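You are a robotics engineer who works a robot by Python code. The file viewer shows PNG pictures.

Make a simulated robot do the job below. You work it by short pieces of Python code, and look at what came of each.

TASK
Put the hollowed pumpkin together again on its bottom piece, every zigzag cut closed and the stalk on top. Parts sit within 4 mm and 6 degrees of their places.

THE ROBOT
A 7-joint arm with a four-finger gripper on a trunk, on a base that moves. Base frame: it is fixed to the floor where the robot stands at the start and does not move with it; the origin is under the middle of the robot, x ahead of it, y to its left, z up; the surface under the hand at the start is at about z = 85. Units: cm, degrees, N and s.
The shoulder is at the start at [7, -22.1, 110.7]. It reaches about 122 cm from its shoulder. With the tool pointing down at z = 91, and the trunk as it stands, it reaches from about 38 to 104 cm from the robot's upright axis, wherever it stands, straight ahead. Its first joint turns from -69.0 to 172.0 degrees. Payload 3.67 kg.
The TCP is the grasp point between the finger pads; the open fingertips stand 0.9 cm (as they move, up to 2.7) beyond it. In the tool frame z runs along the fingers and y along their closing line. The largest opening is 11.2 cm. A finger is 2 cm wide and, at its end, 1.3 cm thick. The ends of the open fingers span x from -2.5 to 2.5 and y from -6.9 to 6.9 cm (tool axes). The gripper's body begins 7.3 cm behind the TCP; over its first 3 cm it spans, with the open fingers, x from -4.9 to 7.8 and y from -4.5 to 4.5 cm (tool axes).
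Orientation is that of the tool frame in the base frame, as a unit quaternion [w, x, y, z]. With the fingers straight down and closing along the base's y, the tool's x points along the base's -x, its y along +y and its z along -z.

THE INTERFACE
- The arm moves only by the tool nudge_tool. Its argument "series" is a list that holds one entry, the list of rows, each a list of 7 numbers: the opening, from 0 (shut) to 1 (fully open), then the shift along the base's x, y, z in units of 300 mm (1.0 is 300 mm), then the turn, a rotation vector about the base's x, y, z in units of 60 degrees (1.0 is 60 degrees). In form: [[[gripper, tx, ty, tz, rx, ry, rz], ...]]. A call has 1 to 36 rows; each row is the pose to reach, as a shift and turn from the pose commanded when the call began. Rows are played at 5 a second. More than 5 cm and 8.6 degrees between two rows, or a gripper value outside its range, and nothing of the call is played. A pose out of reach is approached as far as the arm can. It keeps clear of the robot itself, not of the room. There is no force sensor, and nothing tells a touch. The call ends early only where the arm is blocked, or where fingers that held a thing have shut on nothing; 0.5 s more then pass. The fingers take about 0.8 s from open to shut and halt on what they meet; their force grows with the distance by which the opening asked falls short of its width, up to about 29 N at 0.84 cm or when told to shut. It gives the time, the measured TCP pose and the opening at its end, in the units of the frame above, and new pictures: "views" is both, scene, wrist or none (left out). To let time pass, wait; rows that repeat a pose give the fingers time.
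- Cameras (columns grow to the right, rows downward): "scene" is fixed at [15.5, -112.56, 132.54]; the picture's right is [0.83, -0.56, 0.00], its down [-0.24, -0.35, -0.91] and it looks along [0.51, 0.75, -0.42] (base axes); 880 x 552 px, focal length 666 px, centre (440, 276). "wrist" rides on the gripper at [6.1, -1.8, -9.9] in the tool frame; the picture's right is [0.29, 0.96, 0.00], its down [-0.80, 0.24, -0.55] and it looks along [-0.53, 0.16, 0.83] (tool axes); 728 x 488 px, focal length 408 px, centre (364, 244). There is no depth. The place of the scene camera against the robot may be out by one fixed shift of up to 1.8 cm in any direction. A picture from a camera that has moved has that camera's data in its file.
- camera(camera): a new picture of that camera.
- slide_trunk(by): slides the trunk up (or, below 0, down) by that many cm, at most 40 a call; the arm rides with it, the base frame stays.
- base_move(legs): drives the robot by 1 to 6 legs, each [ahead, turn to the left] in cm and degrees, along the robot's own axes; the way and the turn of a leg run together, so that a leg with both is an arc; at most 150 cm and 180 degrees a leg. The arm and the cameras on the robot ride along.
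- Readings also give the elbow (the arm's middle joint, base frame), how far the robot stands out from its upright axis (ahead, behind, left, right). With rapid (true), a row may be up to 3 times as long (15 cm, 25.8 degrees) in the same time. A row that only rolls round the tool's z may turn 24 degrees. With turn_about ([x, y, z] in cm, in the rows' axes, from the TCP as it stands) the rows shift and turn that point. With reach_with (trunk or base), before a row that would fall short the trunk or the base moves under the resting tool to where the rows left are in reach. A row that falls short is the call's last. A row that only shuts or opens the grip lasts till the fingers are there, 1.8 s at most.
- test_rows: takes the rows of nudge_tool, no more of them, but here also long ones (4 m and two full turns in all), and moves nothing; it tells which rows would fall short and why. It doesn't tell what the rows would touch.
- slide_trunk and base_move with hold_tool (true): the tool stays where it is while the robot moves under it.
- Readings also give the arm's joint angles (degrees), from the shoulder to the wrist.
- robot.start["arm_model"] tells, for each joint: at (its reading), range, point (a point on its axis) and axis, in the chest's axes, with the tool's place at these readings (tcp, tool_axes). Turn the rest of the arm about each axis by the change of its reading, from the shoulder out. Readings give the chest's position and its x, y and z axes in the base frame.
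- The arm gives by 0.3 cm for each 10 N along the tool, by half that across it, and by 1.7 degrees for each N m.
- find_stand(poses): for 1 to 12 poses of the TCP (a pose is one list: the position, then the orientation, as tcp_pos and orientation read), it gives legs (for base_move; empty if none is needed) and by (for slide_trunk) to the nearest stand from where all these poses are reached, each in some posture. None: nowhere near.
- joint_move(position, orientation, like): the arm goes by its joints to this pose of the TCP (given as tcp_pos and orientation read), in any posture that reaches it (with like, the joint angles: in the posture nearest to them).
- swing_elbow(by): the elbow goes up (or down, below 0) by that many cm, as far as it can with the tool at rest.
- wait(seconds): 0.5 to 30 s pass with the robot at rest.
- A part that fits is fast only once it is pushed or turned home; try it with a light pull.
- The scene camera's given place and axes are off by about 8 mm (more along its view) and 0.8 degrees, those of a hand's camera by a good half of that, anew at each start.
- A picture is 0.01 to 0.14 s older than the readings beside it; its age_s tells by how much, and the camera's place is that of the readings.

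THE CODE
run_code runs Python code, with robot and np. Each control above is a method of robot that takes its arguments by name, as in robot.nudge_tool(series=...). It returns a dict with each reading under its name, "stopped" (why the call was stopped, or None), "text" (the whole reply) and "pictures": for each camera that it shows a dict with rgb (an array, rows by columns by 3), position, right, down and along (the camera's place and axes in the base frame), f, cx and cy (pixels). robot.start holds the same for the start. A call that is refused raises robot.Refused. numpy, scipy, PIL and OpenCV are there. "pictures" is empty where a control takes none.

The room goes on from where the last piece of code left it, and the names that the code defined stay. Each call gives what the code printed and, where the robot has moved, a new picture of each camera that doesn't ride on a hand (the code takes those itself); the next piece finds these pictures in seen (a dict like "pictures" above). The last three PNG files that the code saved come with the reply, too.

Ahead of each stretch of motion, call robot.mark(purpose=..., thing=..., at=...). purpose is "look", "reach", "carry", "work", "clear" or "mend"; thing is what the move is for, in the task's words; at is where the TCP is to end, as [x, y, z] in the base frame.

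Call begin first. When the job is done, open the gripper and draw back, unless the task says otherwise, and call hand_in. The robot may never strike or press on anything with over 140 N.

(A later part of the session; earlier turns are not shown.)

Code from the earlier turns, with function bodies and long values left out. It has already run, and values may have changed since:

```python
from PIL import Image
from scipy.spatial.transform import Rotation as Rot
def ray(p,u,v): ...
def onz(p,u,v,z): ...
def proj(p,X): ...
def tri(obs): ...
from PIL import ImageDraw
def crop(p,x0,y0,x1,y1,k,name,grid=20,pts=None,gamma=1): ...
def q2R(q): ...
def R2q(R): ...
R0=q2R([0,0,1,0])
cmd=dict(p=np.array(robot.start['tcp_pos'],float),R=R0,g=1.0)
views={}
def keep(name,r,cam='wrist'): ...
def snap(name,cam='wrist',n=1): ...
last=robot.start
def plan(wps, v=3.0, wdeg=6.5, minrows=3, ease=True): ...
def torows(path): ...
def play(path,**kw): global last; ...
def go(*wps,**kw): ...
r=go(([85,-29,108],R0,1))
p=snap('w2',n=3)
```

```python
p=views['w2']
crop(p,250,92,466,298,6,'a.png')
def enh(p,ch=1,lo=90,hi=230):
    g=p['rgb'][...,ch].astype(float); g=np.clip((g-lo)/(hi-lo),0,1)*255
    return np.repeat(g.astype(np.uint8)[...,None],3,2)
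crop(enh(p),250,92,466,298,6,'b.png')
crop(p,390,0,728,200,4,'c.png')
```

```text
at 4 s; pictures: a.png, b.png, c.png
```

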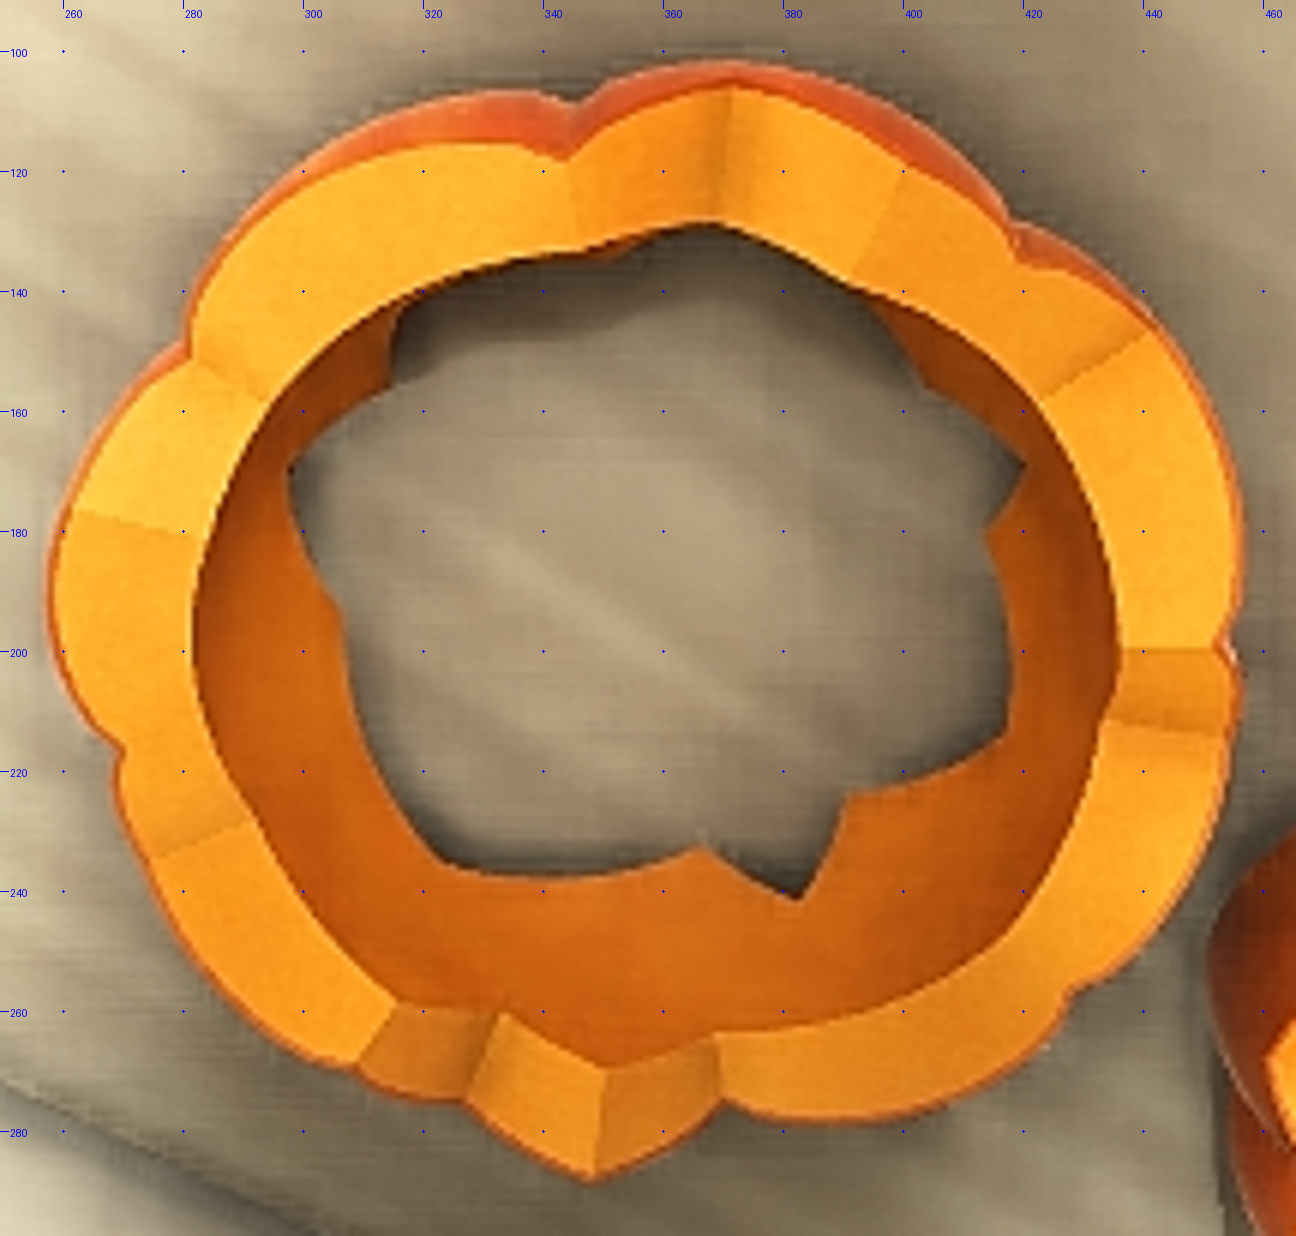

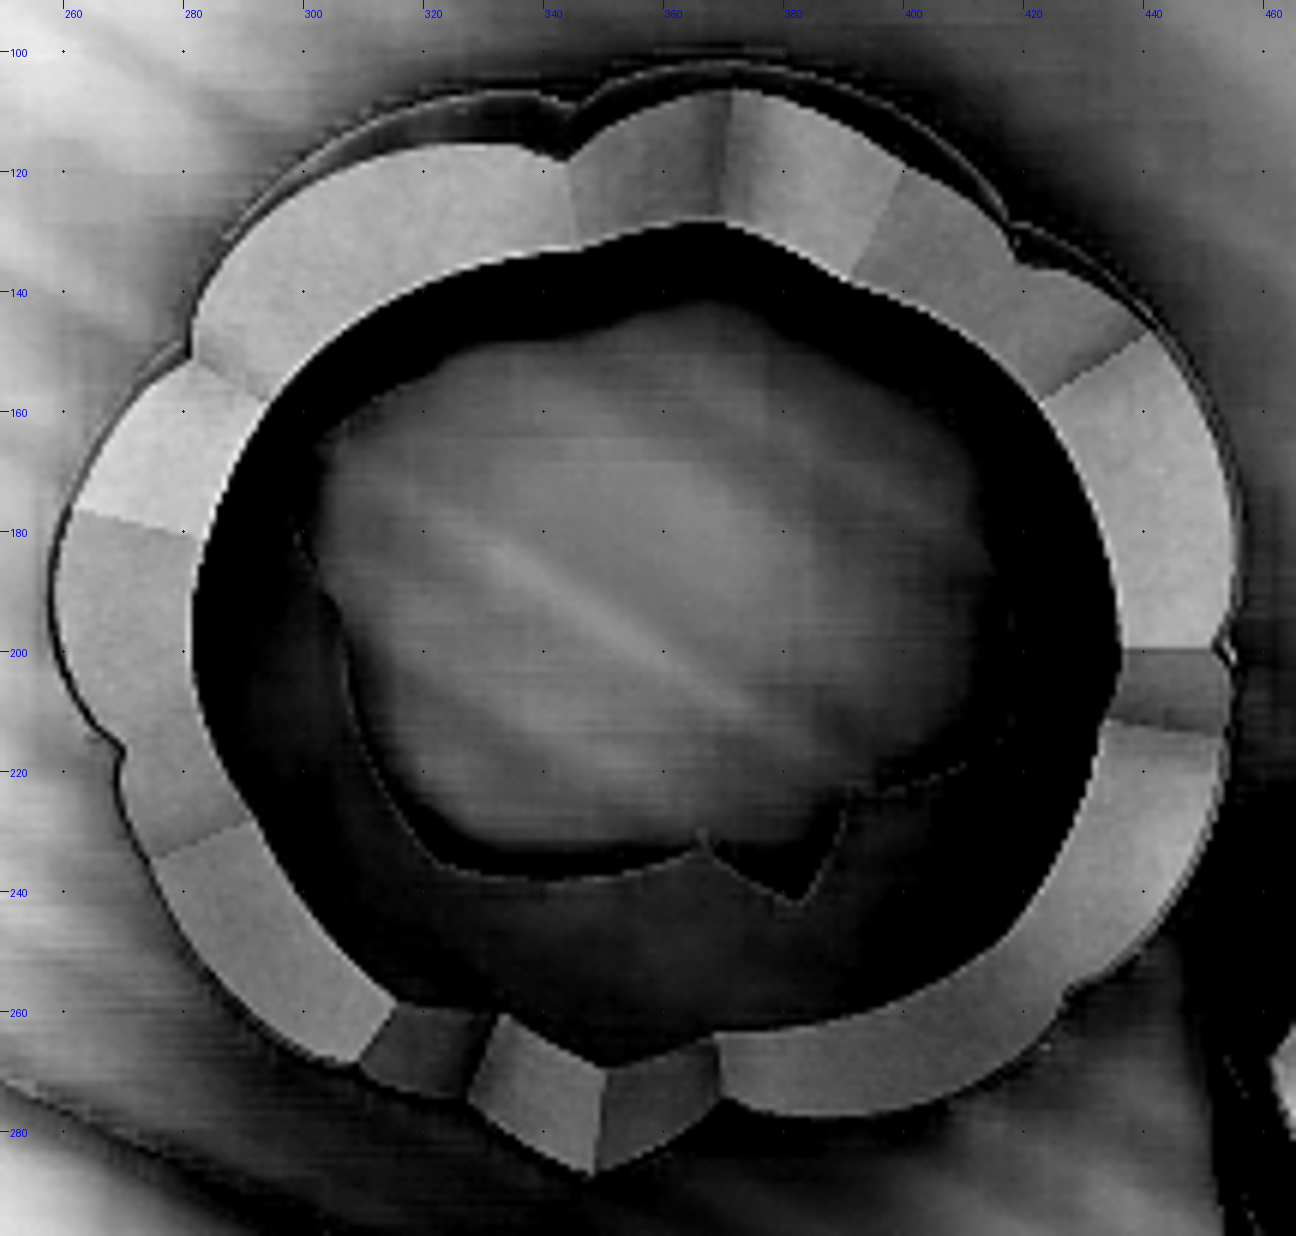

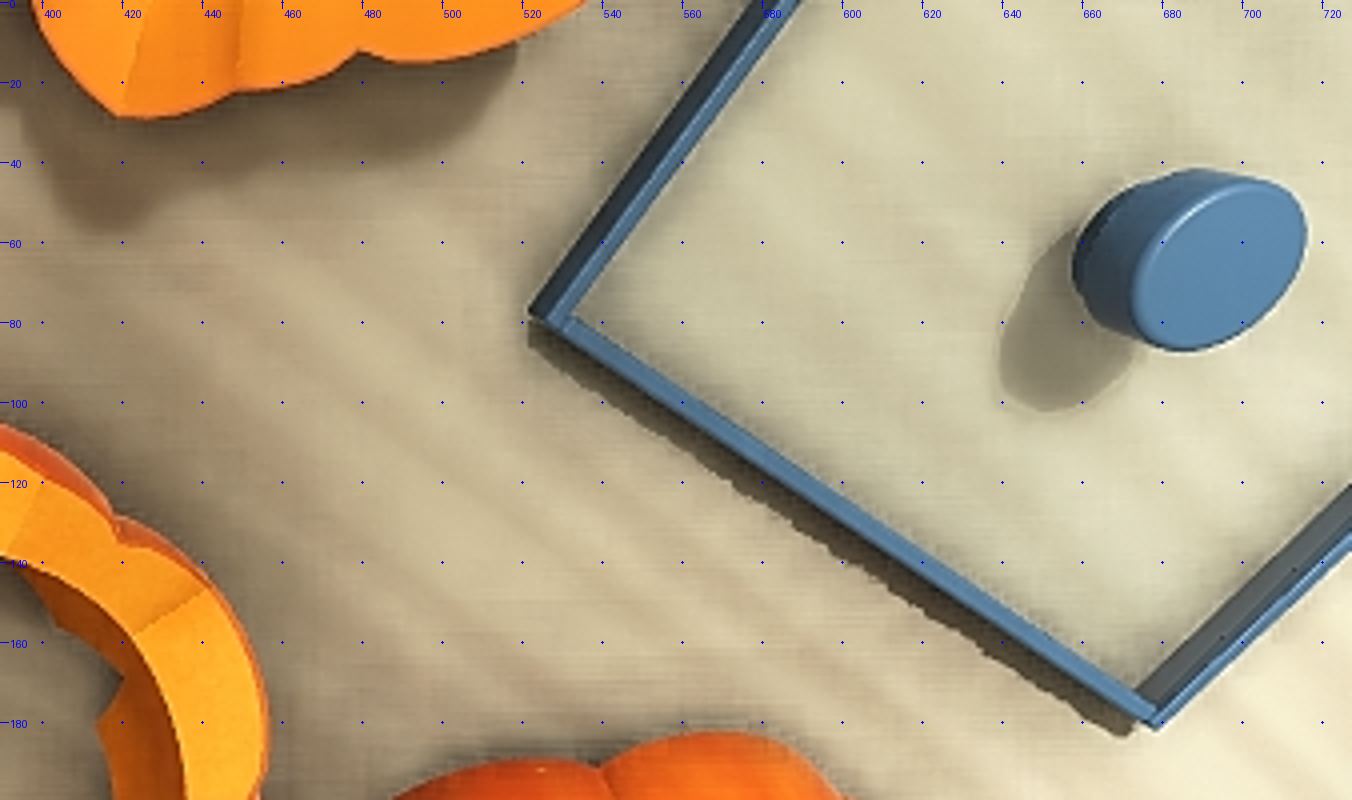

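```python
from scipy.optimize import least_squares
OBS=[]  # view, body, point, u, v
def add(view,body,cut,txt):
    for item in txt.strip().split(';'):
        t=item.split()
        if not t: continue
        OBS.append((view,body,cut+t[0],float(t[1])+.5,float(t[2])+.5))
add('w1','bot','1','P0o 329 53.5;V0o 283 99.5;V0i 306.5 111.5;P1o 261.5 121.5;P1i 290.5 126.5;V1o 270.5 140.3;V1i 300.5 139.3;P2o 280.3 189;P2i 301.5 174.5;V2o 321 201.5;V2i 331.7 182.5;P3o 335.3 224;P3i 341.5 199.7;V3o 357 215;V3i 357 189;P4o 418.5 204;P4i 400.5 185.5;V4o 422.5 176.5;V4i 402 164.5;P5o 450.5 145.5;P5i 422.7 143.3;V5o 435 120;V5i 410.5 125;P6o 442.3 97;P6i 416.3 109.5;V6o 398.7 66;V6i 385 89;C 356 133.5')
add('w0','bot','1','P0o 255.5 139;V0o 219 174;V0i 241.3 184;P1o 199 195.7;P1i 226 198.5;V1o 210.5 208.3;V1i 239 207;P2o 220.5 251;P2i 240 238.3;V2o 262 260.5;V2i 270.5 243;P3o 275.5 281;P3i 279.3 259.7;V3o 297 272;V3i 295 249;P4o 350 265;P4i 333.7 248;V4o 354 239;V4i 335 229;P5o 374.3 215.5;P5i 349.7 213.2;V5o 360.5 191;V5i 338.5 195;P6o 362.5 175;P6i 340.3 184.3;V6o 322 146.5;V6i 312 166;C 292 200')
add('w2','bot','1','P3o 419 28.5;V3o 448.5 22.3;G3 479.5 12')
add('w1','bot','1','G3 376.5 211.2'); add('w0','bot','1','G3 314 269.3')
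add('s0','bot','1','P6o 379.7 258;P6i 393.5 260;P5o 391.5 248.5;P5i 401.5 254.5;V5i 401 263.3;V4i 417.5 258.3;P4o 422 242.2;V3i 444.3 259.3;P3o 463.7 248.7;P3i 453 255;P2o 474 261.7;P1o 456 275.5;V1o 462 278.3;P0o 408 277.5;V0o 441.5 283.5')
add('w2','A0','1','V5i 314.5 156;P6i 297.3 169.5;V6i 306.5 193;P0i 323 235;V0i 366.7 232.5;P1i 382.7 241.7;V1i 390.5 224;P2i 417 214;V2i 413.5 180.5;P3i 420.5 168.7;V3i 403.5 156;V4i 351.5 134.5')
add('w1','A0','1','V6i 271 301;P6i 263 289.5;P0i 285 330.3;V0i 318.3 326.3;P1i 329.3 334.3;V1i 335.7 321.5;P2i 353.5 317.5;V2i 349.5 294')
add('s0','A0','1','V0i 532 246.7;P1i 526.7 240.2;V1i 519 245.7;P2i 505 241.3')
add('w2','A0','2','V0o 371.5 106;V0i 368.5 128.5;P1o 343.5 118.5;P1i 346 133;V1o 281.5 151;V1i 294.5 158.3;P2o 262 176.3;P2i 283.5 181;V2o 274.5 235;V2i 291.7 228;P3o 308.7 268.5;P3i 315.7 258;V3o 327.3 275;V3i 333 260;P4o 348.3 287;P4i 350.5 270;V4o 370 274.5;V4i 369 263.7;P5o 427.5 257;P5i 417 247.5;V5o 453.5 214.5;V5i 433.5 211.5;P6o 451.5 199.5;P6i 436.3 199.5;V6o 441.3 146.5;V6i 423 158;P0o 400 119.5;P0i 391 139')
add('w1','A0','2','V0o 310 260;V0i 310 272;P1o 290.5 270.3;P1i 293.5 277.5;V1o 248.5 285;P2o 235.5 303.5;P2i 251 305;V3o 287 360.5;V3i 291.7 350.5;P4o 302.7 371;P4i 303.7 358.5;V4o 320 360;V4i 318 352.7;P5o 359 351.5;P5i 351 345.3;P6o 372 316.7;P6i 361.5 316.7;V6o 361.5 282.3;V6i 349.5 289;P0o 329.7 271.3;P0i 324.5 281')
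add('s0','A0','2','V0o 494 251.5;P0o 486.5 241.7;P0i 494 241.7;P1o 506 248;V1o 537.5 255.5;P2o 550 247.7;P4o 550 223;P4i 544 227.3;V4i 537 230.3;V3i 550.3 234.3;P3i 555 232.7;P5i 510.5 224.5;V5i 497 231.7;P6i 492 229.7')
# nominal hand-eye
HE_t=np.array([6.1,-1.75,-9.95])
v=views['w2']; HE_R=v['R'].inv()*Rot.from_matrix(np.stack([v['right'],v['down'],v['along']],1))
BODY={'A0':np.r_[0,0,np.radians(127),20,0,-2]}  # pose: X=R(x-C0)+C0+t
C0=np.array([72,-27.,88])
PTS={}; CAL=dict(he=np.zeros(6),sc=np.zeros(6)); VN={}
def toolpose(name,vn=None):
    v=views[name]; d=VN.get(name,np.zeros(6)) if vn is None else vn
    Rc=Rot.from_matrix(np.stack([v['right'],v['down'],v['along']],1))*HE_R.inv()
    R=Rot.concatenate([Rc,v['R']]).mean()
    p=0.5*(v['tcp']+v['position']-R.apply(HE_t))
    return p+d[3:],Rot.from_rotvec(d[:3])*R
def campose(name,cal=None,vn=None):
    cal=cal or CAL; v=views[name]
    if v['cam']=='scene':
        R=Rot.from_rotvec(cal['sc'][:3])*Rot.from_matrix(np.stack([v['right'],v['down'],v['along']],1)); p=v['position']+cal['sc'][3:]
    else:
        tp,tR=toolpose(name,vn)
        R=tR*Rot.from_rotvec(cal['he'][:3])*HE_R; p=tp+tR.apply(HE_t+cal['he'][3:])
    M=R.as_matrix()
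    return dict(position=p,right=M[:,0],down=M[:,1],along=M[:,2],f=v['f'],cx=v['cx'],cy=v['cy'],rgb=v['rgb'])
def bx(b,X,B=None):
    B=B or BODY
    if b not in B: return np.asarray(X)
    return Rot.from_rotvec(B[b][:3]).apply(np.asarray(X)-C0)+C0+B[b][3:]
def bxi(b,X):
    if b not in BODY: return np.asarray(X)
    return Rot.from_rotvec(BODY[b][:3]).inv().apply(np.asarray(X)-C0-BODY[b][3:])+C0
EXTRA=[]
def solve(verbose=True,z0=88):
    for vw,b,n,u,v in OBS:
        if n not in PTS: PTS[n]=bxi(b,onz(campose(vw),u,v,z0))
    pn=sorted({o[2] for o in OBS}); bn=sorted({o[1] for o in OBS if o[1] in BODY}); vn=sorted({o[0] for o in OBS if views[o[0]]['cam']=='wrist'})
    pi={n:i for i,n in enumerate(pn)}
    P0=np.array([PTS[n] for n in pn])
    x0=np.concatenate([CAL['he'],CAL['sc']]+[BODY[b] for b in bn]+[VN.get(v,np.zeros(6)) for v in vn]+[P0.ravel()])
    groups={}
    for k,o in enumerate(OBS): groups.setdefault((o[0],o[1]),[]).append(k)
    UV=np.array([o[3:5] for o in OBS]); IDX=np.array([pi[o[2]] for o in OBS])
    def unpack(x):
        cal=dict(he=x[:6],sc=x[6:12]);k=12
        B={b:x[k+6*i:k+6*i+6] for i,b in enumerate(bn)};k+=6*len(bn)
        V={b:x[k+6*i:k+6*i+6] for i,b in enumerate(vn)};k+=6*len(vn)
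        return cal,B,V,x[k:].reshape(-1,3)
    cache={}
    def f(x,raw=False):
        cal,B,V,P=unpack(x); E=np.zeros((len(OBS),2))
        for (vw,b),ks in groups.items():
            key=(vw,x[:12].tobytes(),V[vw].tobytes() if vw in V else b'')
            if key not in cache: cache[key]=campose(vw,cal,V.get(vw))
            E[ks]=proj(cache[key],bx(b,P[IDX[ks]],B))-UV[ks]
        if raw: return E
        out=[E.ravel()/0.5,cal['he'][:3]/np.radians(.35),cal['he'][3:]/.3,cal['sc'][:3]/np.radians(.6),cal['sc'][3:]/1.1,((P-P0)/20).ravel()]
        for v in V.values(): out+=[v[:3]/np.radians(.08),v[3:]/.07]
        if EXTRA:
            PP=dict(zip(pn,P))
            for e in EXTRA: out.append(np.atleast_1d(e(PP,B,cal)))
        return np.concatenate(out)
    r=least_squares(f,x0,loss='soft_l1',f_scale=2,x_scale='jac',max_nfev=40)
    cal,B,V,P=unpack(r.x); CAL.update(cal);BODY.update(B);VN.update(V);PTS.update(zip(pn,P))
    E=f(r.x,True)
    sd=np.sqrt(np.diag(np.linalg.pinv(r.jac.T@r.jac))); sc,sB,sV,sP=unpack(sd)
    if verbose:
        print('rms',np.sqrt((E**2).mean()).round(2),'big',[(o[:3],e.round(1)) for o,e in zip(OBS,E) if np.linalg.norm(e)>1.6])
        for k in CAL: print(k,np.degrees(CAL[k][:3]).round(2),CAL[k][3:].round(2),'+-',np.degrees(sc[k][:3]).round(2),sc[k][3:].round(2))
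        for k in bn: print(k,Rot.from_rotvec(BODY[k][:3]).as_euler('zyx',degrees=True).round(1),BODY[k][3:].round(2),'+-',np.degrees(sB[k][:3]).round(1),sB[k][3:].round(2))
        print({k:v[3:].round(2).tolist() for k,v in VN.items()})
solve()
def circ(P):
    A=np.c_[2*P[:,:2],np.ones(len(P))];s=np.linalg.lstsq(A,(P[:,:2]**2).sum(1),rcond=None)[0];return s[:2],np.sqrt(s[2]+s[:2]@s[:2])
for c in '12':
  for t in 'PV':
    P=np.array([PTS[n] for n in PTS if n[0]==c and n[1]==t and n[-1]=='i']);print(c,t,circ(P))
ax=circ(np.array([PTS[n] for n in PTS if n[0]=='2' and n[-1]=='i']))[0]
def table(c):
  for k in range(9):
    for t in 'PV':
        s=''
        for io in 'io':
            n=f'{c}{t}{k}{io}'
            if n in PTS:
                d=PTS[n][:2]-ax; s+=f'{n} ang {np.degrees(np.arctan2(d[1],d[0])):7.1f} r {np.linalg.norm(d):5.2f} z {PTS[n][2]:6.2f}   '
        if s: print(s)
table('1');table('2');print(PTS['1C'],ax)
```

```text
rms 0.21 big []
he [ 0.21  0.03 -0.1 ] [ 0.05  0.03 -0.01] +- [0.31 0.22 0.19] [0.29 0.29 0.29]
sc [ 0.49 -0.32 -0.24] [ 0.58 -0.67 -0.23] +- [0.38 0.29 0.24] [0.47 0.65 0.63]
A0 [127.6   0.6   1.4] [23.    0.15 -2.99] +- [1.9 1.4 0.4] [0.61 0.62 0.15]
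{'w0': [-0.0, -0.01, 0.02], 'w1': [0.01, 0.03, -0.01], 'w2': [-0.01, -0.02, -0.0]}
1 P (array([ 72.71692107, -26.82979347]), np.float64(5.687567502598737))
1 V (array([ 72.69257191, -26.85480874]), np.float64(4.841280604500442))
2 P (array([ 72.77182993, -26.87445873]), np.float64(6.354001175483875))
2 V (array([ 72.54409372, -26.89798611]), np.float64(6.519357950223143))
1P0i ang  -147.7 r  5.58 z  88.56   1P0o ang  -147.5 r  7.25 z  88.72   
1V0i ang  -102.1 r  4.78 z  87.52   1V0o ang  -102.2 r  6.86 z  87.57   
1P1i ang   -86.9 r  5.63 z  88.46   1P1o ang   -86.8 r  7.92 z  88.91   
1V1i ang   -72.1 r  4.83 z  87.48   1V1o ang   -72.2 r  7.45 z  87.66   
1P2i ang   -42.0 r  5.73 z  88.45   1P2o ang   -42.1 r  7.98 z  89.05   
1V2i ang   -12.1 r  4.89 z  87.34   1V2o ang   -12.2 r  6.90 z  87.85   
1P3i ang     2.7 r  5.75 z  88.38   1P3o ang     2.6 r  8.06 z  89.00   
1V3i ang    17.5 r  4.91 z  87.43   1V3o ang    17.4 r  7.58 z  87.73   
1P4i ang    61.3 r  5.79 z  88.30   1P4o ang    62.2 r  8.00 z  89.09   
1V4i ang    76.1 r  4.88 z  87.36   1V4o ang    76.9 r  7.01 z  87.68   
1P5i ang   105.8 r  5.72 z  88.47   1P5o ang   106.4 r  7.99 z  89.01   
1V5i ang   121.4 r  4.84 z  87.50   1V5o ang   120.5 r  6.93 z  87.46   
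1P6i ang   136.6 r  5.67 z  88.57   1P6o ang   136.0 r  7.92 z  88.80   
1V6i ang   166.4 r  4.81 z  87.52   1V6o ang   166.9 r  6.85 z  87.59   
2P0i ang    46.0 r  6.46 z  91.38   2P0o ang    46.3 r  8.10 z  91.66   
2V0i ang    61.4 r  6.44 z  90.44   2V0o ang    61.8 r  8.16 z  90.58   
2P1i ang    76.1 r  6.37 z  91.36   2P1o ang    76.3 r  7.51 z  91.58   
2V1i ang   126.8 r  6.25 z  89.03   2V1o ang   121.1 r  7.50 z  90.71   
2P2i ang   135.9 r  6.30 z  91.59   2P2o ang   136.4 r  7.92 z  92.04   
2V2i ang  -171.2 r  7.12 z  88.91   2V2o ang  -172.1 r  8.98 z  88.93   
2P3i ang  -147.6 r  6.20 z  91.58   2P3o ang  -141.9 r  9.58 z  88.91   
2V3i ang  -132.0 r  6.30 z  90.60   2V3o ang  -132.2 r  7.88 z  90.95   
2P4i ang  -116.6 r  6.29 z  91.51   2P4o ang  -116.8 r  7.97 z  91.98   
2V4i ang  -101.8 r  6.42 z  90.44   2V4o ang  -102.1 r  7.60 z  90.56   
2P5i ang   -56.4 r  6.41 z  91.41   2P5o ang   -57.4 r  7.67 z  91.64   
2V5i ang   -27.1 r  6.49 z  90.38   2V5o ang   -32.1 r  8.63 z  89.10   
2P6i ang   -12.7 r  6.50 z  91.33   2P6o ang   -13.2 r  7.68 z  91.46   
2V6i ang    18.0 r  6.59 z  90.48   2V6o ang    17.3 r  8.21 z  90.43   
[ 72.73520548 -26.88144861  85.9349159 ] [ 72.63656435 -26.89068304]
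at 4 s; pictures: none, as the robot has not moved
```

```python
c=campose('w2'); print('wall',onz(c,195,248,84.5),onz(c,510,388,84.5))
ax=np.array([72.72,-26.86])
def grasp(ang,tilt,n,t,zref,side=-1):
    # pose in the assembled frame; tilt>0 leans the hand outward; side=-1: ring lies on the tool's -y
    e=np.array([np.cos(np.radians(ang)),np.sin(np.radians(ang)),0]);Z=np.array([0,0,1.]);ta=np.radians(tilt)
    N=e*np.cos(ta)-Z*np.sin(ta);T=e*np.sin(ta)+Z*np.cos(ta)
    p=np.r_[ax,zref]+N*n+T*t
    y=-side*N;z=-T
    return p,Rot.from_matrix(np.stack([np.cross(y,z),y,z],1))
def inbody(b,g): return bx(b,g[0]),Rot.from_rotvec(BODY[b][:3])*g[1]
gA=grasp(54,12,6.77,2.72,90)
pA=inbody('A0',gA); print(gA[0],pA[0],pA[1].as_matrix().round(2))
pre=pA[0]-pA[1].apply([0,0,11])
def test(wps):
    path=[(np.array(p,float),R,g) for p,R,g in wps]
    print(robot.test_rows(series=[torows(path)])['text'])
up=np.array([0,0,1.])
test([(pre,pA[1],.55),(pA[0],pA[1],.55),(pA[0]+9*up,pA[1],0),(gA[0]+6*up,gA[1],0),(gA[0],gA[1],0)])
print(last['text'])
```

```text
wall [105.5743745  -40.15485694  84.5       ] [115.93601946   0.18728041  84.5       ]
[ 76.94475297 -21.0451264   91.25299933] [ 87.29644197 -26.65674755  88.35216634] [[ 0.03 -0.98  0.2 ]
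 [-1.   -0.02  0.03]
 [-0.03 -0.2  -0.98]]
every row is in reach
clock: 4.5
tcp_pos: [85.03, -28.95, 107.99]
orientation: [0.0, 0.0, 1.0, 0.0]
width: 11.23
joint angles: [142.6, 12.2, 7.6, 81.3, -16.1, -62.9, 6.1]
elbow: [40.79, -32.65, 149.11]
joints allow a turn about the tool's z of: [180.0, -200.0]
trunk travel left (down, up): [-55.5, 28.5]
robot x, y, heading: [0.03, -0.02, -0.1]
stands out: [90.4, 28.0, 30.0, 40.0]
chest position: [-0.07, -0.1, 110.63]
chest axes: [[1.0, 0.0, -0.0001], [0.0, 1.0, 0.0004], [0.0001, -0.0004, 1.0]]
at 4 s; pictures: scene
```

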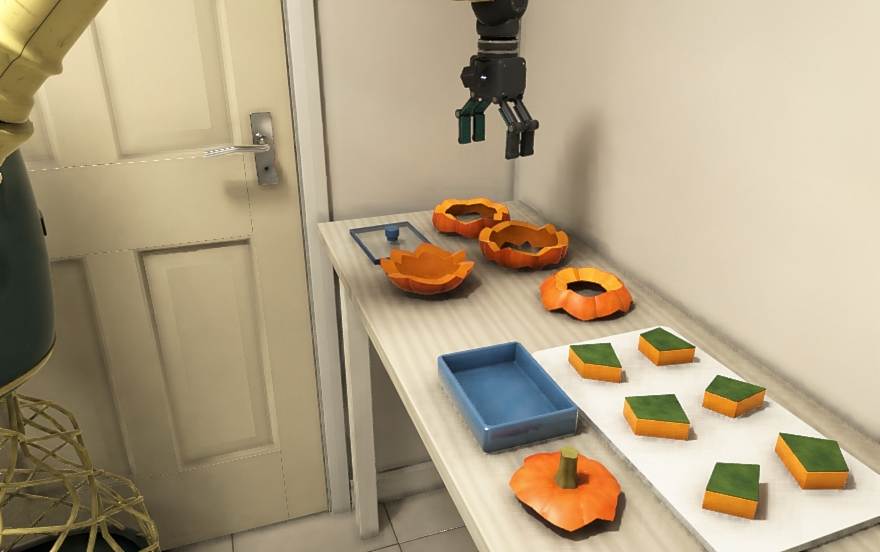

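```python
pre=pA[0]-pA[1].apply([0,0,13])
robot.mark(purpose='reach',thing='lower pumpkin ring',at=pA[0].round(1).tolist())
r=go((pre,pA[1],1),wdeg=8)
p=snap('w3',n=3); Image.fromarray(p['rgb']).save('a.png')
def overlay(view,items,name,k=5,box=None,grid=20,margin=15,label=True,rgb=None):
    c=campose(view); L=[]
    for b,pref in items:
        for n in PTS:
            if n.startswith(pref): L.append((n,proj(c,bx(b,PTS[n]))-.5))
    H,W=c['rgb'].shape[:2]
    U=np.array([u for n,u in L if 0<=u[0]<W and 0<=u[1]<H])
    if box is None:
        lo=np.maximum(U.min(0)-margin,0).astype(int);hi=np.minimum(U.max(0)+margin,[W,H]).astype(int);box=(*lo,*hi)
    x0,y0,x1,y1=map(int,box)
    im=crop(c if rgb is None else rgb,x0,y0,x1,y1,k,name,grid);d=ImageDraw.Draw(im)
    for n,(u,v) in L:
        X,Y=(u-x0+.5)*k,(v-y0+.5)*k
        d.ellipse([X-2,Y-2,X+2,Y+2],outline=(0,140,0))
        if label: d.text((X+5,Y+3),n,fill=(0,70,0))
    im.save(name)
    print(view,';'.join(f'{n} {u:.1f} {v:.1f}' for n,(u,v) in L if x0<=u<x1 and y0<=v<y1))
overlay('w3',[('A0','1P'),('A0','1V'),('A0','2')],'b.png',k=5)
```

```text
t 7.7 tcp [84.66, -26.95, 101.1] err [-0.07  0.1   0.01] [-0.16  0.03  0.14] w 11.23 J [139.1, 26.7, 23.7, 92.5, -45.7, -49.7, -63.4] stopped None
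w3 1P1o 162.6 103.6;1P1i 192.3 90.0;1P2o 229.3 170.7;1P2i 240.8 140.2;1P3o 312.5 179.5;1P3i 301.6 145.0;1P4o 387.1 85.5;1P4i 353.4 77.6;1V0o 174.1 66.5;1V0i 201.9 63.4;1V1o 195.6 122.5;1V1i 220.3 100.5;1V2o 287.8 162.8;1V2i 284.9 132.5;1V3o 338.3 155.6;1V3i 316.0 121.3;1V4o 376.2 46.4;1V4i 343.2 50.4;2V0o 385.7 91.6;2V0i 356.2 85.4;2P1o 372.8 53.4;2P1i 352.2 54.9;2V3i 145.4 10.7;2P4o 102.5 38.6;2P4i 135.5 43.8;2V4o 134.9 73.7;2V4i 152.7 72.1;2P5o 183.4 162.7;2P5i 194.7 148.5;2V5o 246.5 186.5;2V5i 248.6 166.9;2P6o 268.3 192.6;2P6i 266.1 174.2;2V6o 333.3 176.9;2V6i 318.5 155.3;2P0o 369.1 133.4;2P0i 343.9 119.0
at 8 s; pictures: scene, a.png, b.png
```

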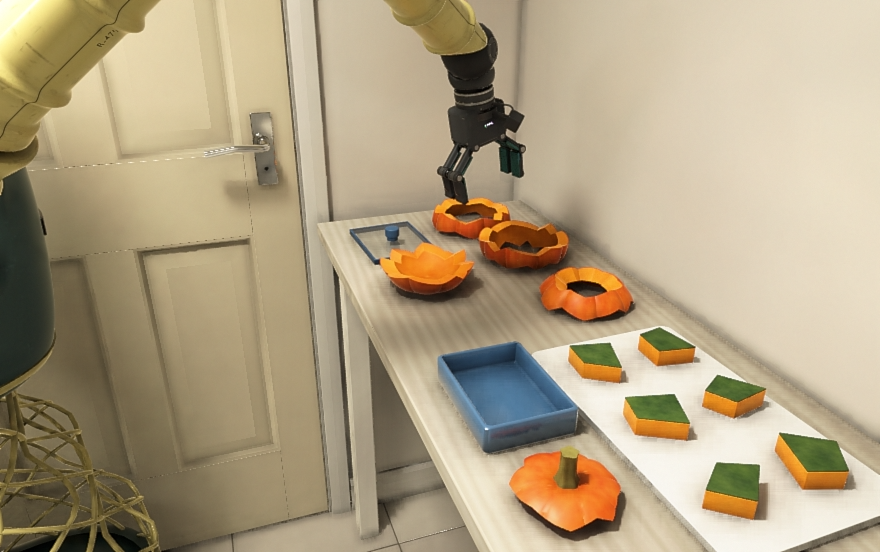

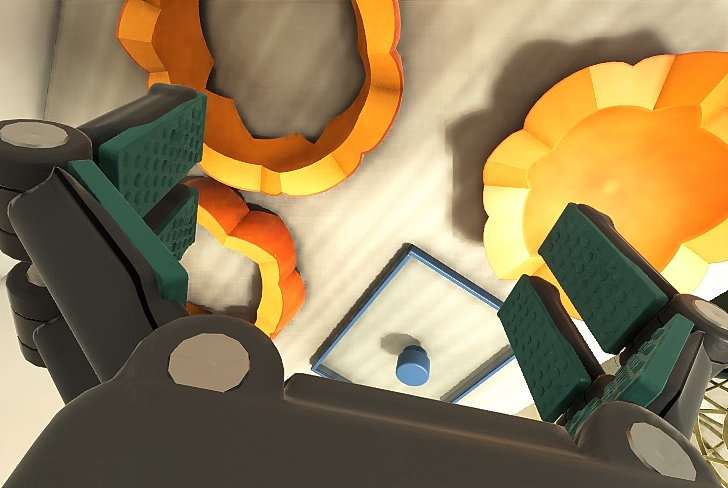

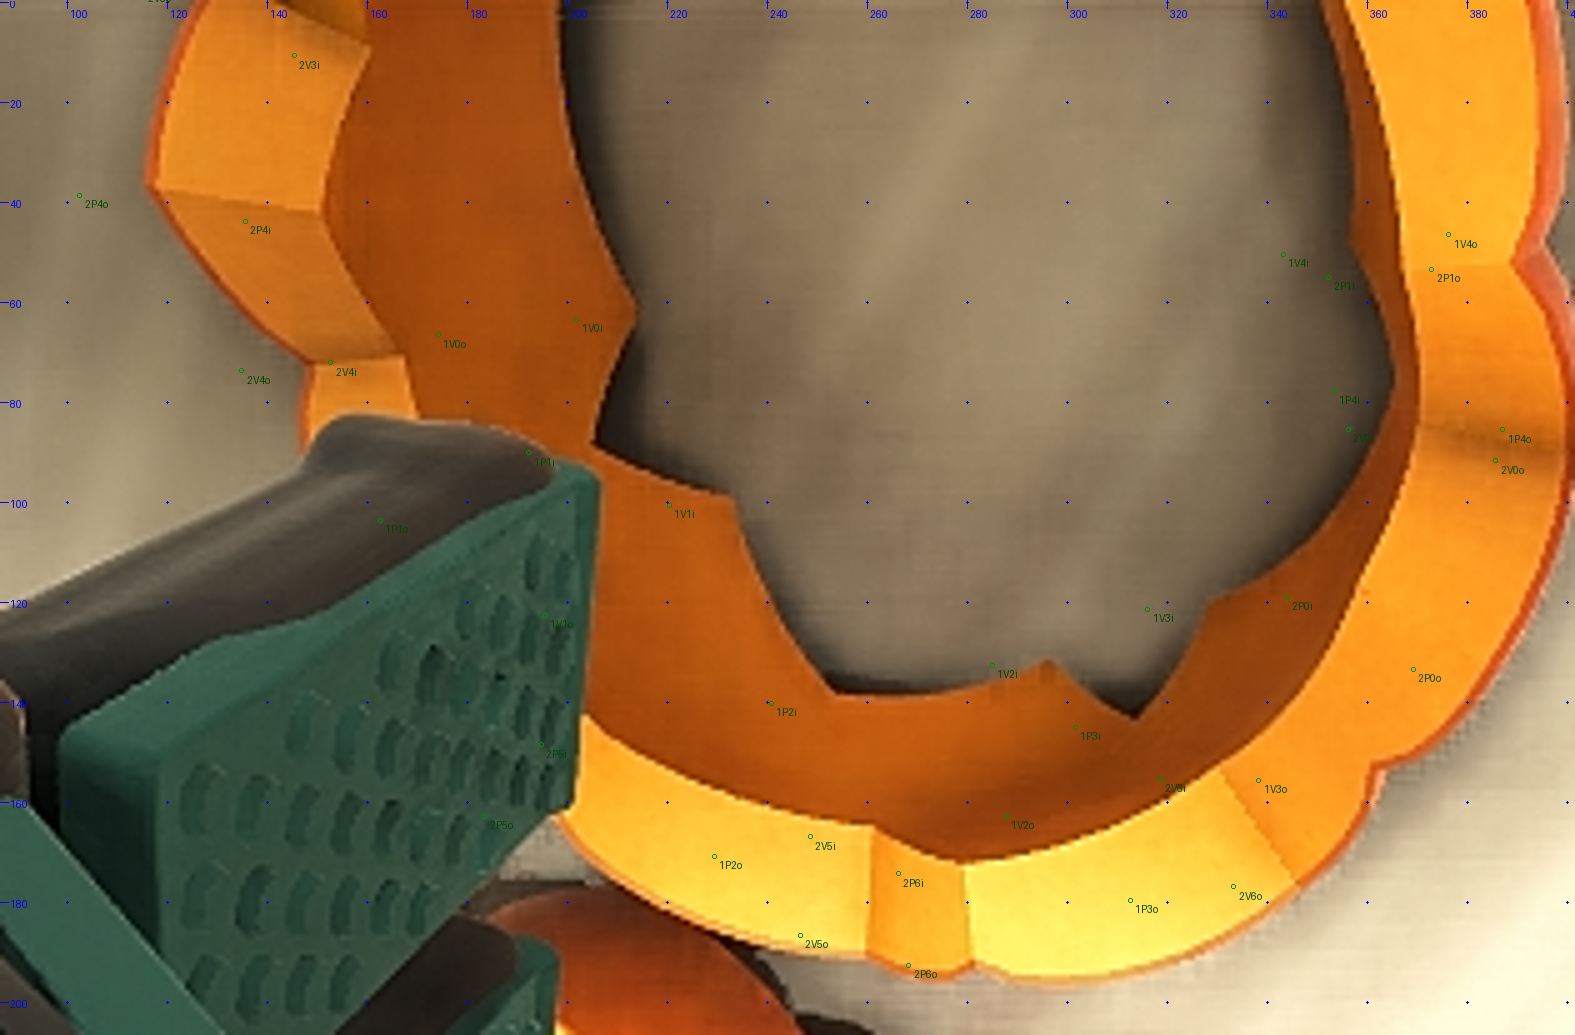

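```python
add('w3','A0','1','V0i 214 61.5;P1i 205 88.3;V1i 233 98.7;P2i 253.7 138.3;V2i 296.5 131.3;P3i 314 143.5;V3i 328 120;P4i 365.7 76;V4i 356.3 48.5')
add('w3','A0','2','V3i 160.7 9;P4o 117.5 37.3;P4i 150.7 42;V4o 149.5 72.3;V4i 167.3 70.5;V5i 261.3 164.5;V5o 260 190.3;P6i 279.3 172.3;P6o 281.3 191;V6i 330.5 153.3;V6o 346 176;P1o 388.7 52;P1i 367.5 53')
overlay('w3',[('bot','1')],'a.png',k=5,box=(470,40,728,300))
crop(views['w2'],90,75,220,315,5,'b.png',10)
crop(views['w2'],488,195,680,430,5,'c.png',10)
c=campose('w2');tp,tR=toolpose('w2')
for y in(-5.6,5.6):
    print([proj(c,tp+tR.apply([x,y,.9])).round(1) for x in (2.5,.5,-.5,-2.5)])
```

```text
w3 1V0o 722.4 93.1;1V0i 681.9 128.7;1P1o 721.0 56.5;1P1i 680.4 105.5;1V1o 657.5 55.9;1V1i 635.7 111.5;1P2o 571.2 68.8;1P2i 581.1 110.1;1V2o 509.7 131.7;1V2i 537.1 149.5;1P3o 472.4 159.8;1P3i 511.4 170.0;1V3i 515.8 188.6;1P4o 486.7 279.5;1P4i 515.5 254.5;1V4o 517.4 276.2;1V4i 539.9 251.8;1P5i 576.3 286.7;1V5o 595.8 293.6;1V5i 599.9 267.5;1P6i 631.8 284.5;1V6o 692.4 262.2;1V6i 666.1 243.5;1C 595.7 186.4;1G3 475.1 217.0
[array([177. ,  84.5]), array([173.6, 156.2]), array([172.1, 187.3]), array([169.4, 241.9])]
[array([564.4, 199.8]), array([530.3, 252.5]), array([515.2, 275.9]), array([488.3, 317.5])]
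at 8 s; pictures: a.png, b.png, c.png
```

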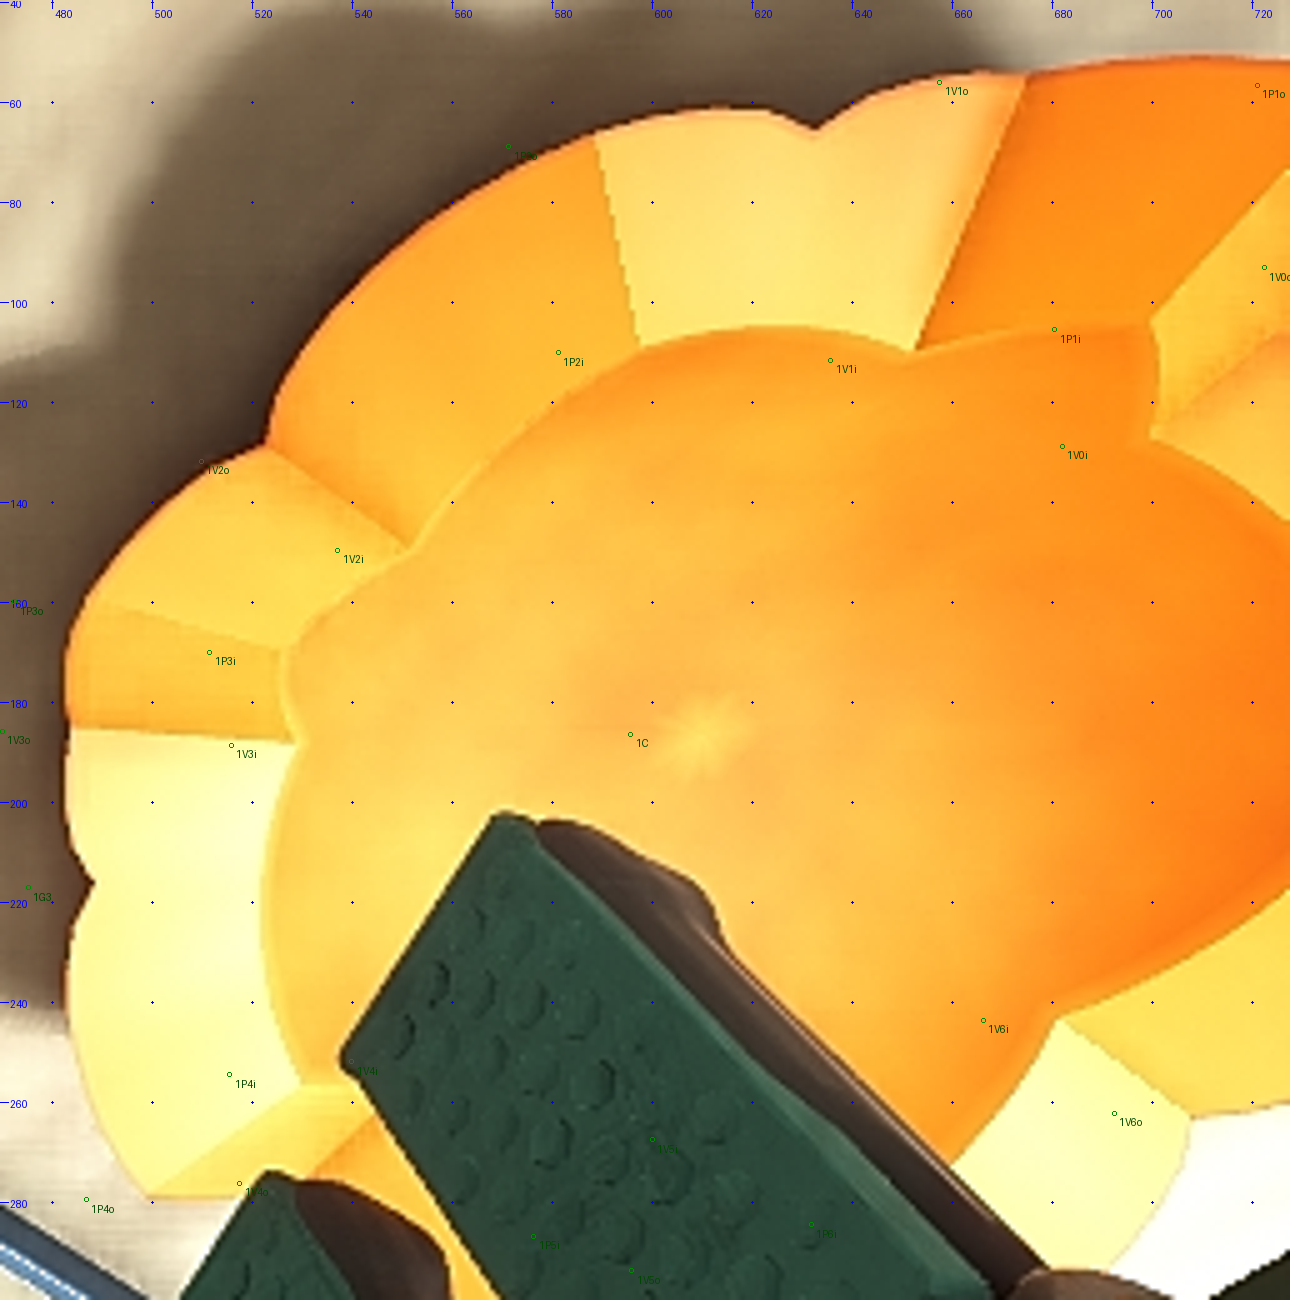

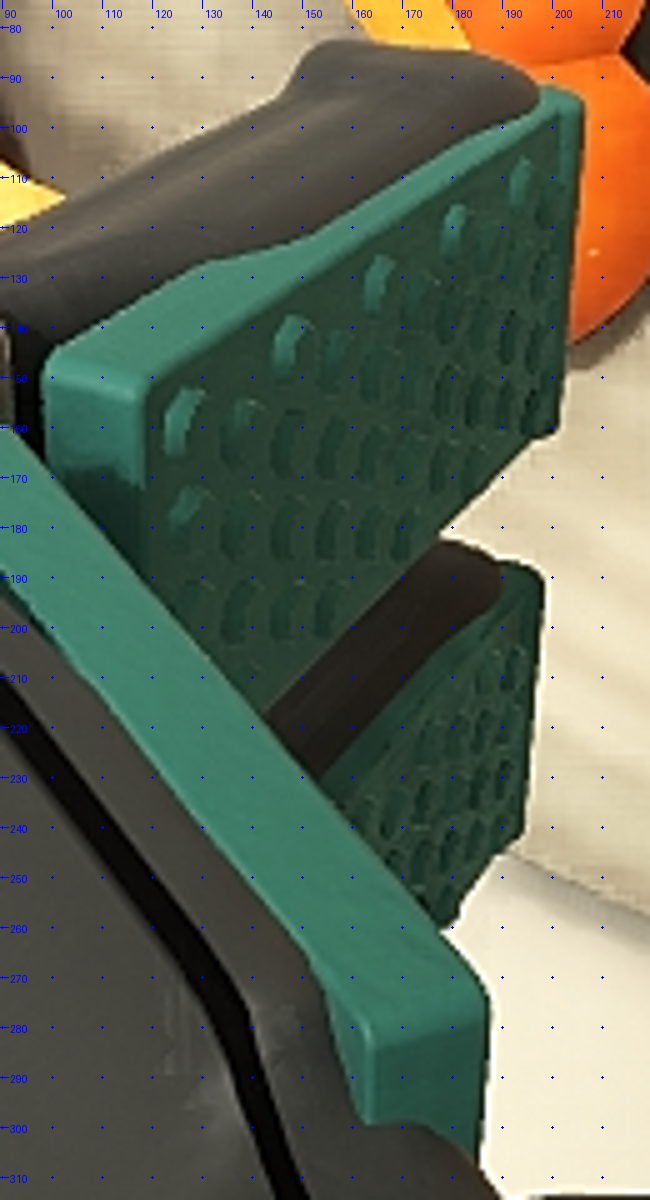

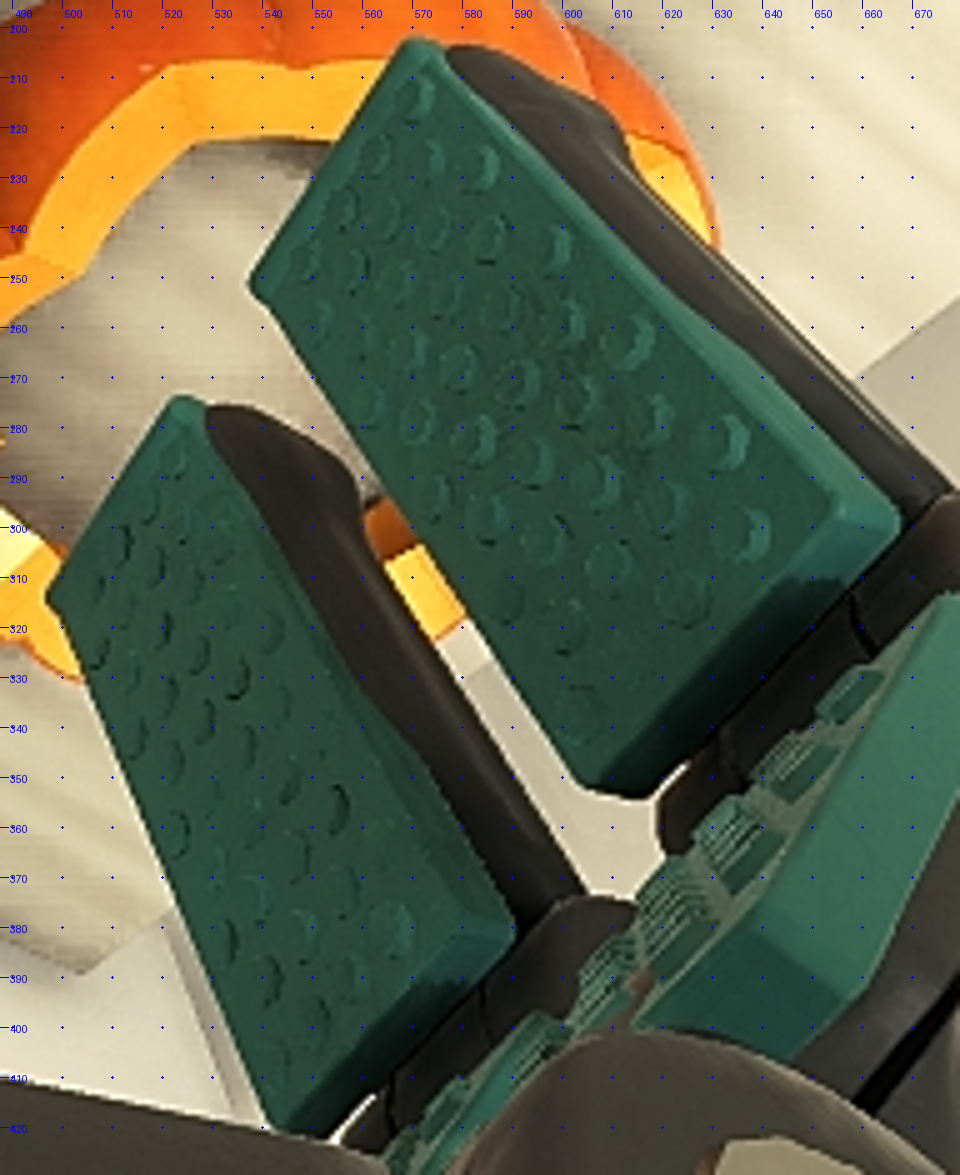

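```python
add('w3','bot','1','V0i 699.5 127;P1i 699.5 103.7;V1o 675 54.3;V1i 652.3 110;P2o 588.7 66.3;P2i 597.7 108.5;V2o 522.7 128.7;V2i 552 149.5;P3o 486.3 159.3;P3i 526 169.3;V3i 529.5 188.3;V3o 483.5 185;G3 488.5 216;P4o 498.5 278;P4i 530 256.3;V6i 681 243;V6o 708 263;C 610 187')
FT=np.array([[206.5,93.5],[201.7,161.3],[198.7,188.3],[194.5,241.7],[569,201.5],[537,251.5],[522.7,273],[496.3,314]])+.5
def fingers(PP,B,cal,show=False):
    M=(Rot.from_rotvec(cal['he'][:3])*HE_R).as_matrix();o=HE_t+cal['he'][3:]
    d=np.c_[(FT-[364,244])/408.1,np.ones(8)]@M.T
    X=o+d*((0.9-o[2])/d[:,2])[:,None]
    if show: print(X.round(2))
    return np.r_[X[:,0].mean()/.05,X[:,1].mean()/.05,(X[4:,1].mean()-X[:4,1].mean()-11.05)/.2,(X[4:,0].mean()-X[:4,0].mean())/.06]
solve(); print(fingers(None,None,CAL,True))
EXTRA.append(fingers); solve(); print(fingers(None,None,CAL,True))
for c in '12':
  for t in 'PV':
    P=np.array([PTS[n] for n in PTS if n[0]==c and n[1]==t and n[-1]=='i']);print(c,t,circ(P))
ax=circ(np.array([PTS[n] for n in PTS if n[:2]=='1P' and n[-1]=='i']))[0]
table('1');table('2');print(PTS['1C'],ax)
```

```text
rms 0.22 big []
he [ 0.61  0.14 -0.12] [ 0.2  -0.25  0.06] +- [0.14 0.12 0.18] [0.1  0.1  0.29]
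sc [ 0.13 -0.26 -0.21] [ 0.51 -0.85  0.2 ] +- [0.27 0.2  0.22] [0.41 0.55 0.51]
A0 [127.4   0.7   0.2] [22.21 -0.52 -2.98] +- [0.8 0.7 0.2] [0.14 0.12 0.09]
{'w0': [-0.01, -0.0, 0.02], 'w1': [0.01, 0.04, -0.01], 'w2': [-0.02, -0.03, -0.04], 'w3': [0.01, 0.0, 0.03]}
[[ 2.68 -5.19  0.9 ]
 [ 0.77 -5.16  0.9 ]
 [-0.11 -5.17  0.9 ]
 [-2.05 -5.16  0.9 ]
 [ 2.7   5.34  0.9 ]
 [ 0.83  5.36  0.9 ]
 [-0.08  5.35  0.9 ]
 [-1.99  5.37  0.9 ]]
[ 6.84468301  1.83874359 -2.62340641  0.71526221]
rms 0.22 big []
he [ 0.5   0.18 -0.15] [ 0.16 -0.42 -0.44] +- [0.13 0.12 0.15] [0.08 0.07 0.14]
sc [ 0.22 -0.23 -0.21] [ 0.61 -0.91  0.59] +- [0.27 0.2  0.21] [0.36 0.53 0.47]
A0 [127.4   0.8   0.5] [22.16 -0.64 -3.01] +- [0.7 0.7 0.2] [0.13 0.12 0.09]
{'w0': [0.0, 0.01, 0.03], 'w1': [0.02, 0.06, -0.0], 'w2': [-0.02, 0.01, -0.05], 'w3': [0.0, -0.08, 0.02]}
[[ 2.47 -5.48  0.9 ]
 [ 0.48 -5.45  0.9 ]
 [-0.44 -5.46  0.9 ]
 [-2.47 -5.44  0.9 ]
 [ 2.49  5.54  0.9 ]
 [ 0.54  5.56  0.9 ]
 [-0.41  5.56  0.9 ]
 [-2.42  5.57  0.9 ]]
[ 0.65565506  0.98804984 -0.16992051  0.66047243]
1 P (array([ 72.50948329, -27.42964469]), np.float64(5.678465415538903))
1 V (array([ 72.48700556, -27.4561438 ]), np.float64(4.836696408029812))
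2 P (array([ 72.53698294, -27.43030985]), np.float64(6.340475986798939))
2 V (array([ 72.31785196, -27.45634458]), np.float64(6.485432995280552))
1P0i ang  -147.5 r  5.66 z  88.95   1P0o ang  -147.5 r  7.32 z  89.15   
1V0i ang  -102.7 r  4.86 z  87.95   1V0o ang  -102.6 r  6.92 z  88.01   
1P1i ang   -87.7 r  5.68 z  88.89   1P1o ang   -87.3 r  7.95 z  89.36   
1V1i ang   -73.0 r  4.86 z  87.89   1V1o ang   -72.6 r  7.47 z  88.07   
1P2i ang   -42.7 r  5.70 z  88.86   1P2o ang   -42.7 r  7.97 z  89.46   
1V2i ang   -12.6 r  4.82 z  87.82   1V2o ang   -12.6 r  6.94 z  88.10   
1P3i ang     2.4 r  5.66 z  88.79   1P3o ang     2.5 r  7.99 z  89.40   
1V3i ang    17.4 r  4.81 z  87.86   1V3o ang    17.2 r  7.48 z  88.13   
1P4i ang    62.4 r  5.67 z  88.87   1P4o ang    62.3 r  7.95 z  89.39   
1V4i ang    77.1 r  4.80 z  87.77   1V4o ang    77.4 r  6.94 z  88.06   
1P5i ang   106.6 r  5.69 z  88.84   1P5o ang   106.9 r  7.97 z  89.37   
1V5i ang   122.5 r  4.83 z  87.89   1V5o ang   121.2 r  6.92 z  87.85   
1P6i ang   137.4 r  5.69 z  88.96   1P6o ang   136.6 r  7.93 z  89.19   
1V6i ang   167.3 r  4.86 z  87.90   1V6o ang   167.5 r  6.91 z  88.05   
2P0i ang    46.8 r  6.36 z  91.79   2P0o ang    47.0 r  8.00 z  92.06   
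2V0i ang    62.3 r  6.36 z  90.83   2V0o ang    62.6 r  8.08 z  90.96   
2P1i ang    77.3 r  6.32 z  91.73   2P1o ang    77.2 r  7.47 z  91.96   
2V1i ang   128.1 r  6.26 z  89.30   2V1o ang   122.2 r  7.52 z  91.02   
2P2i ang   137.0 r  6.35 z  91.92   2P2o ang   137.3 r  7.98 z  92.34   
2V2i ang  -170.8 r  7.18 z  89.29   2V2o ang  -171.8 r  9.03 z  89.32   
2P3i ang  -147.7 r  6.29 z  91.96   2P3o ang  -141.9 r  9.61 z  89.34   
2V3i ang  -132.3 r  6.36 z  91.00   2V3o ang  -132.3 r  7.95 z  91.36   
2P4i ang  -117.1 r  6.33 z  91.93   2P4o ang  -117.1 r  8.02 z  92.41   
2V4i ang  -102.3 r  6.41 z  90.90   2V4o ang  -102.4 r  7.54 z  91.08   
2P5i ang   -57.1 r  6.36 z  91.88   2P5o ang   -57.8 r  7.61 z  92.13   
2V5i ang   -27.5 r  6.39 z  90.82   2V5o ang   -26.7 r  8.06 z  91.18   
2P6i ang   -12.7 r  6.38 z  91.79   2P6o ang   -13.0 r  7.57 z  91.98   
2V6i ang    17.7 r  6.43 z  90.82   2V6o ang    17.7 r  8.11 z  90.94   
[ 72.51484731 -27.4503356   86.40483162] [ 72.50948329 -27.42964469]
at 8 s; pictures: none, as the robot has not moved
```

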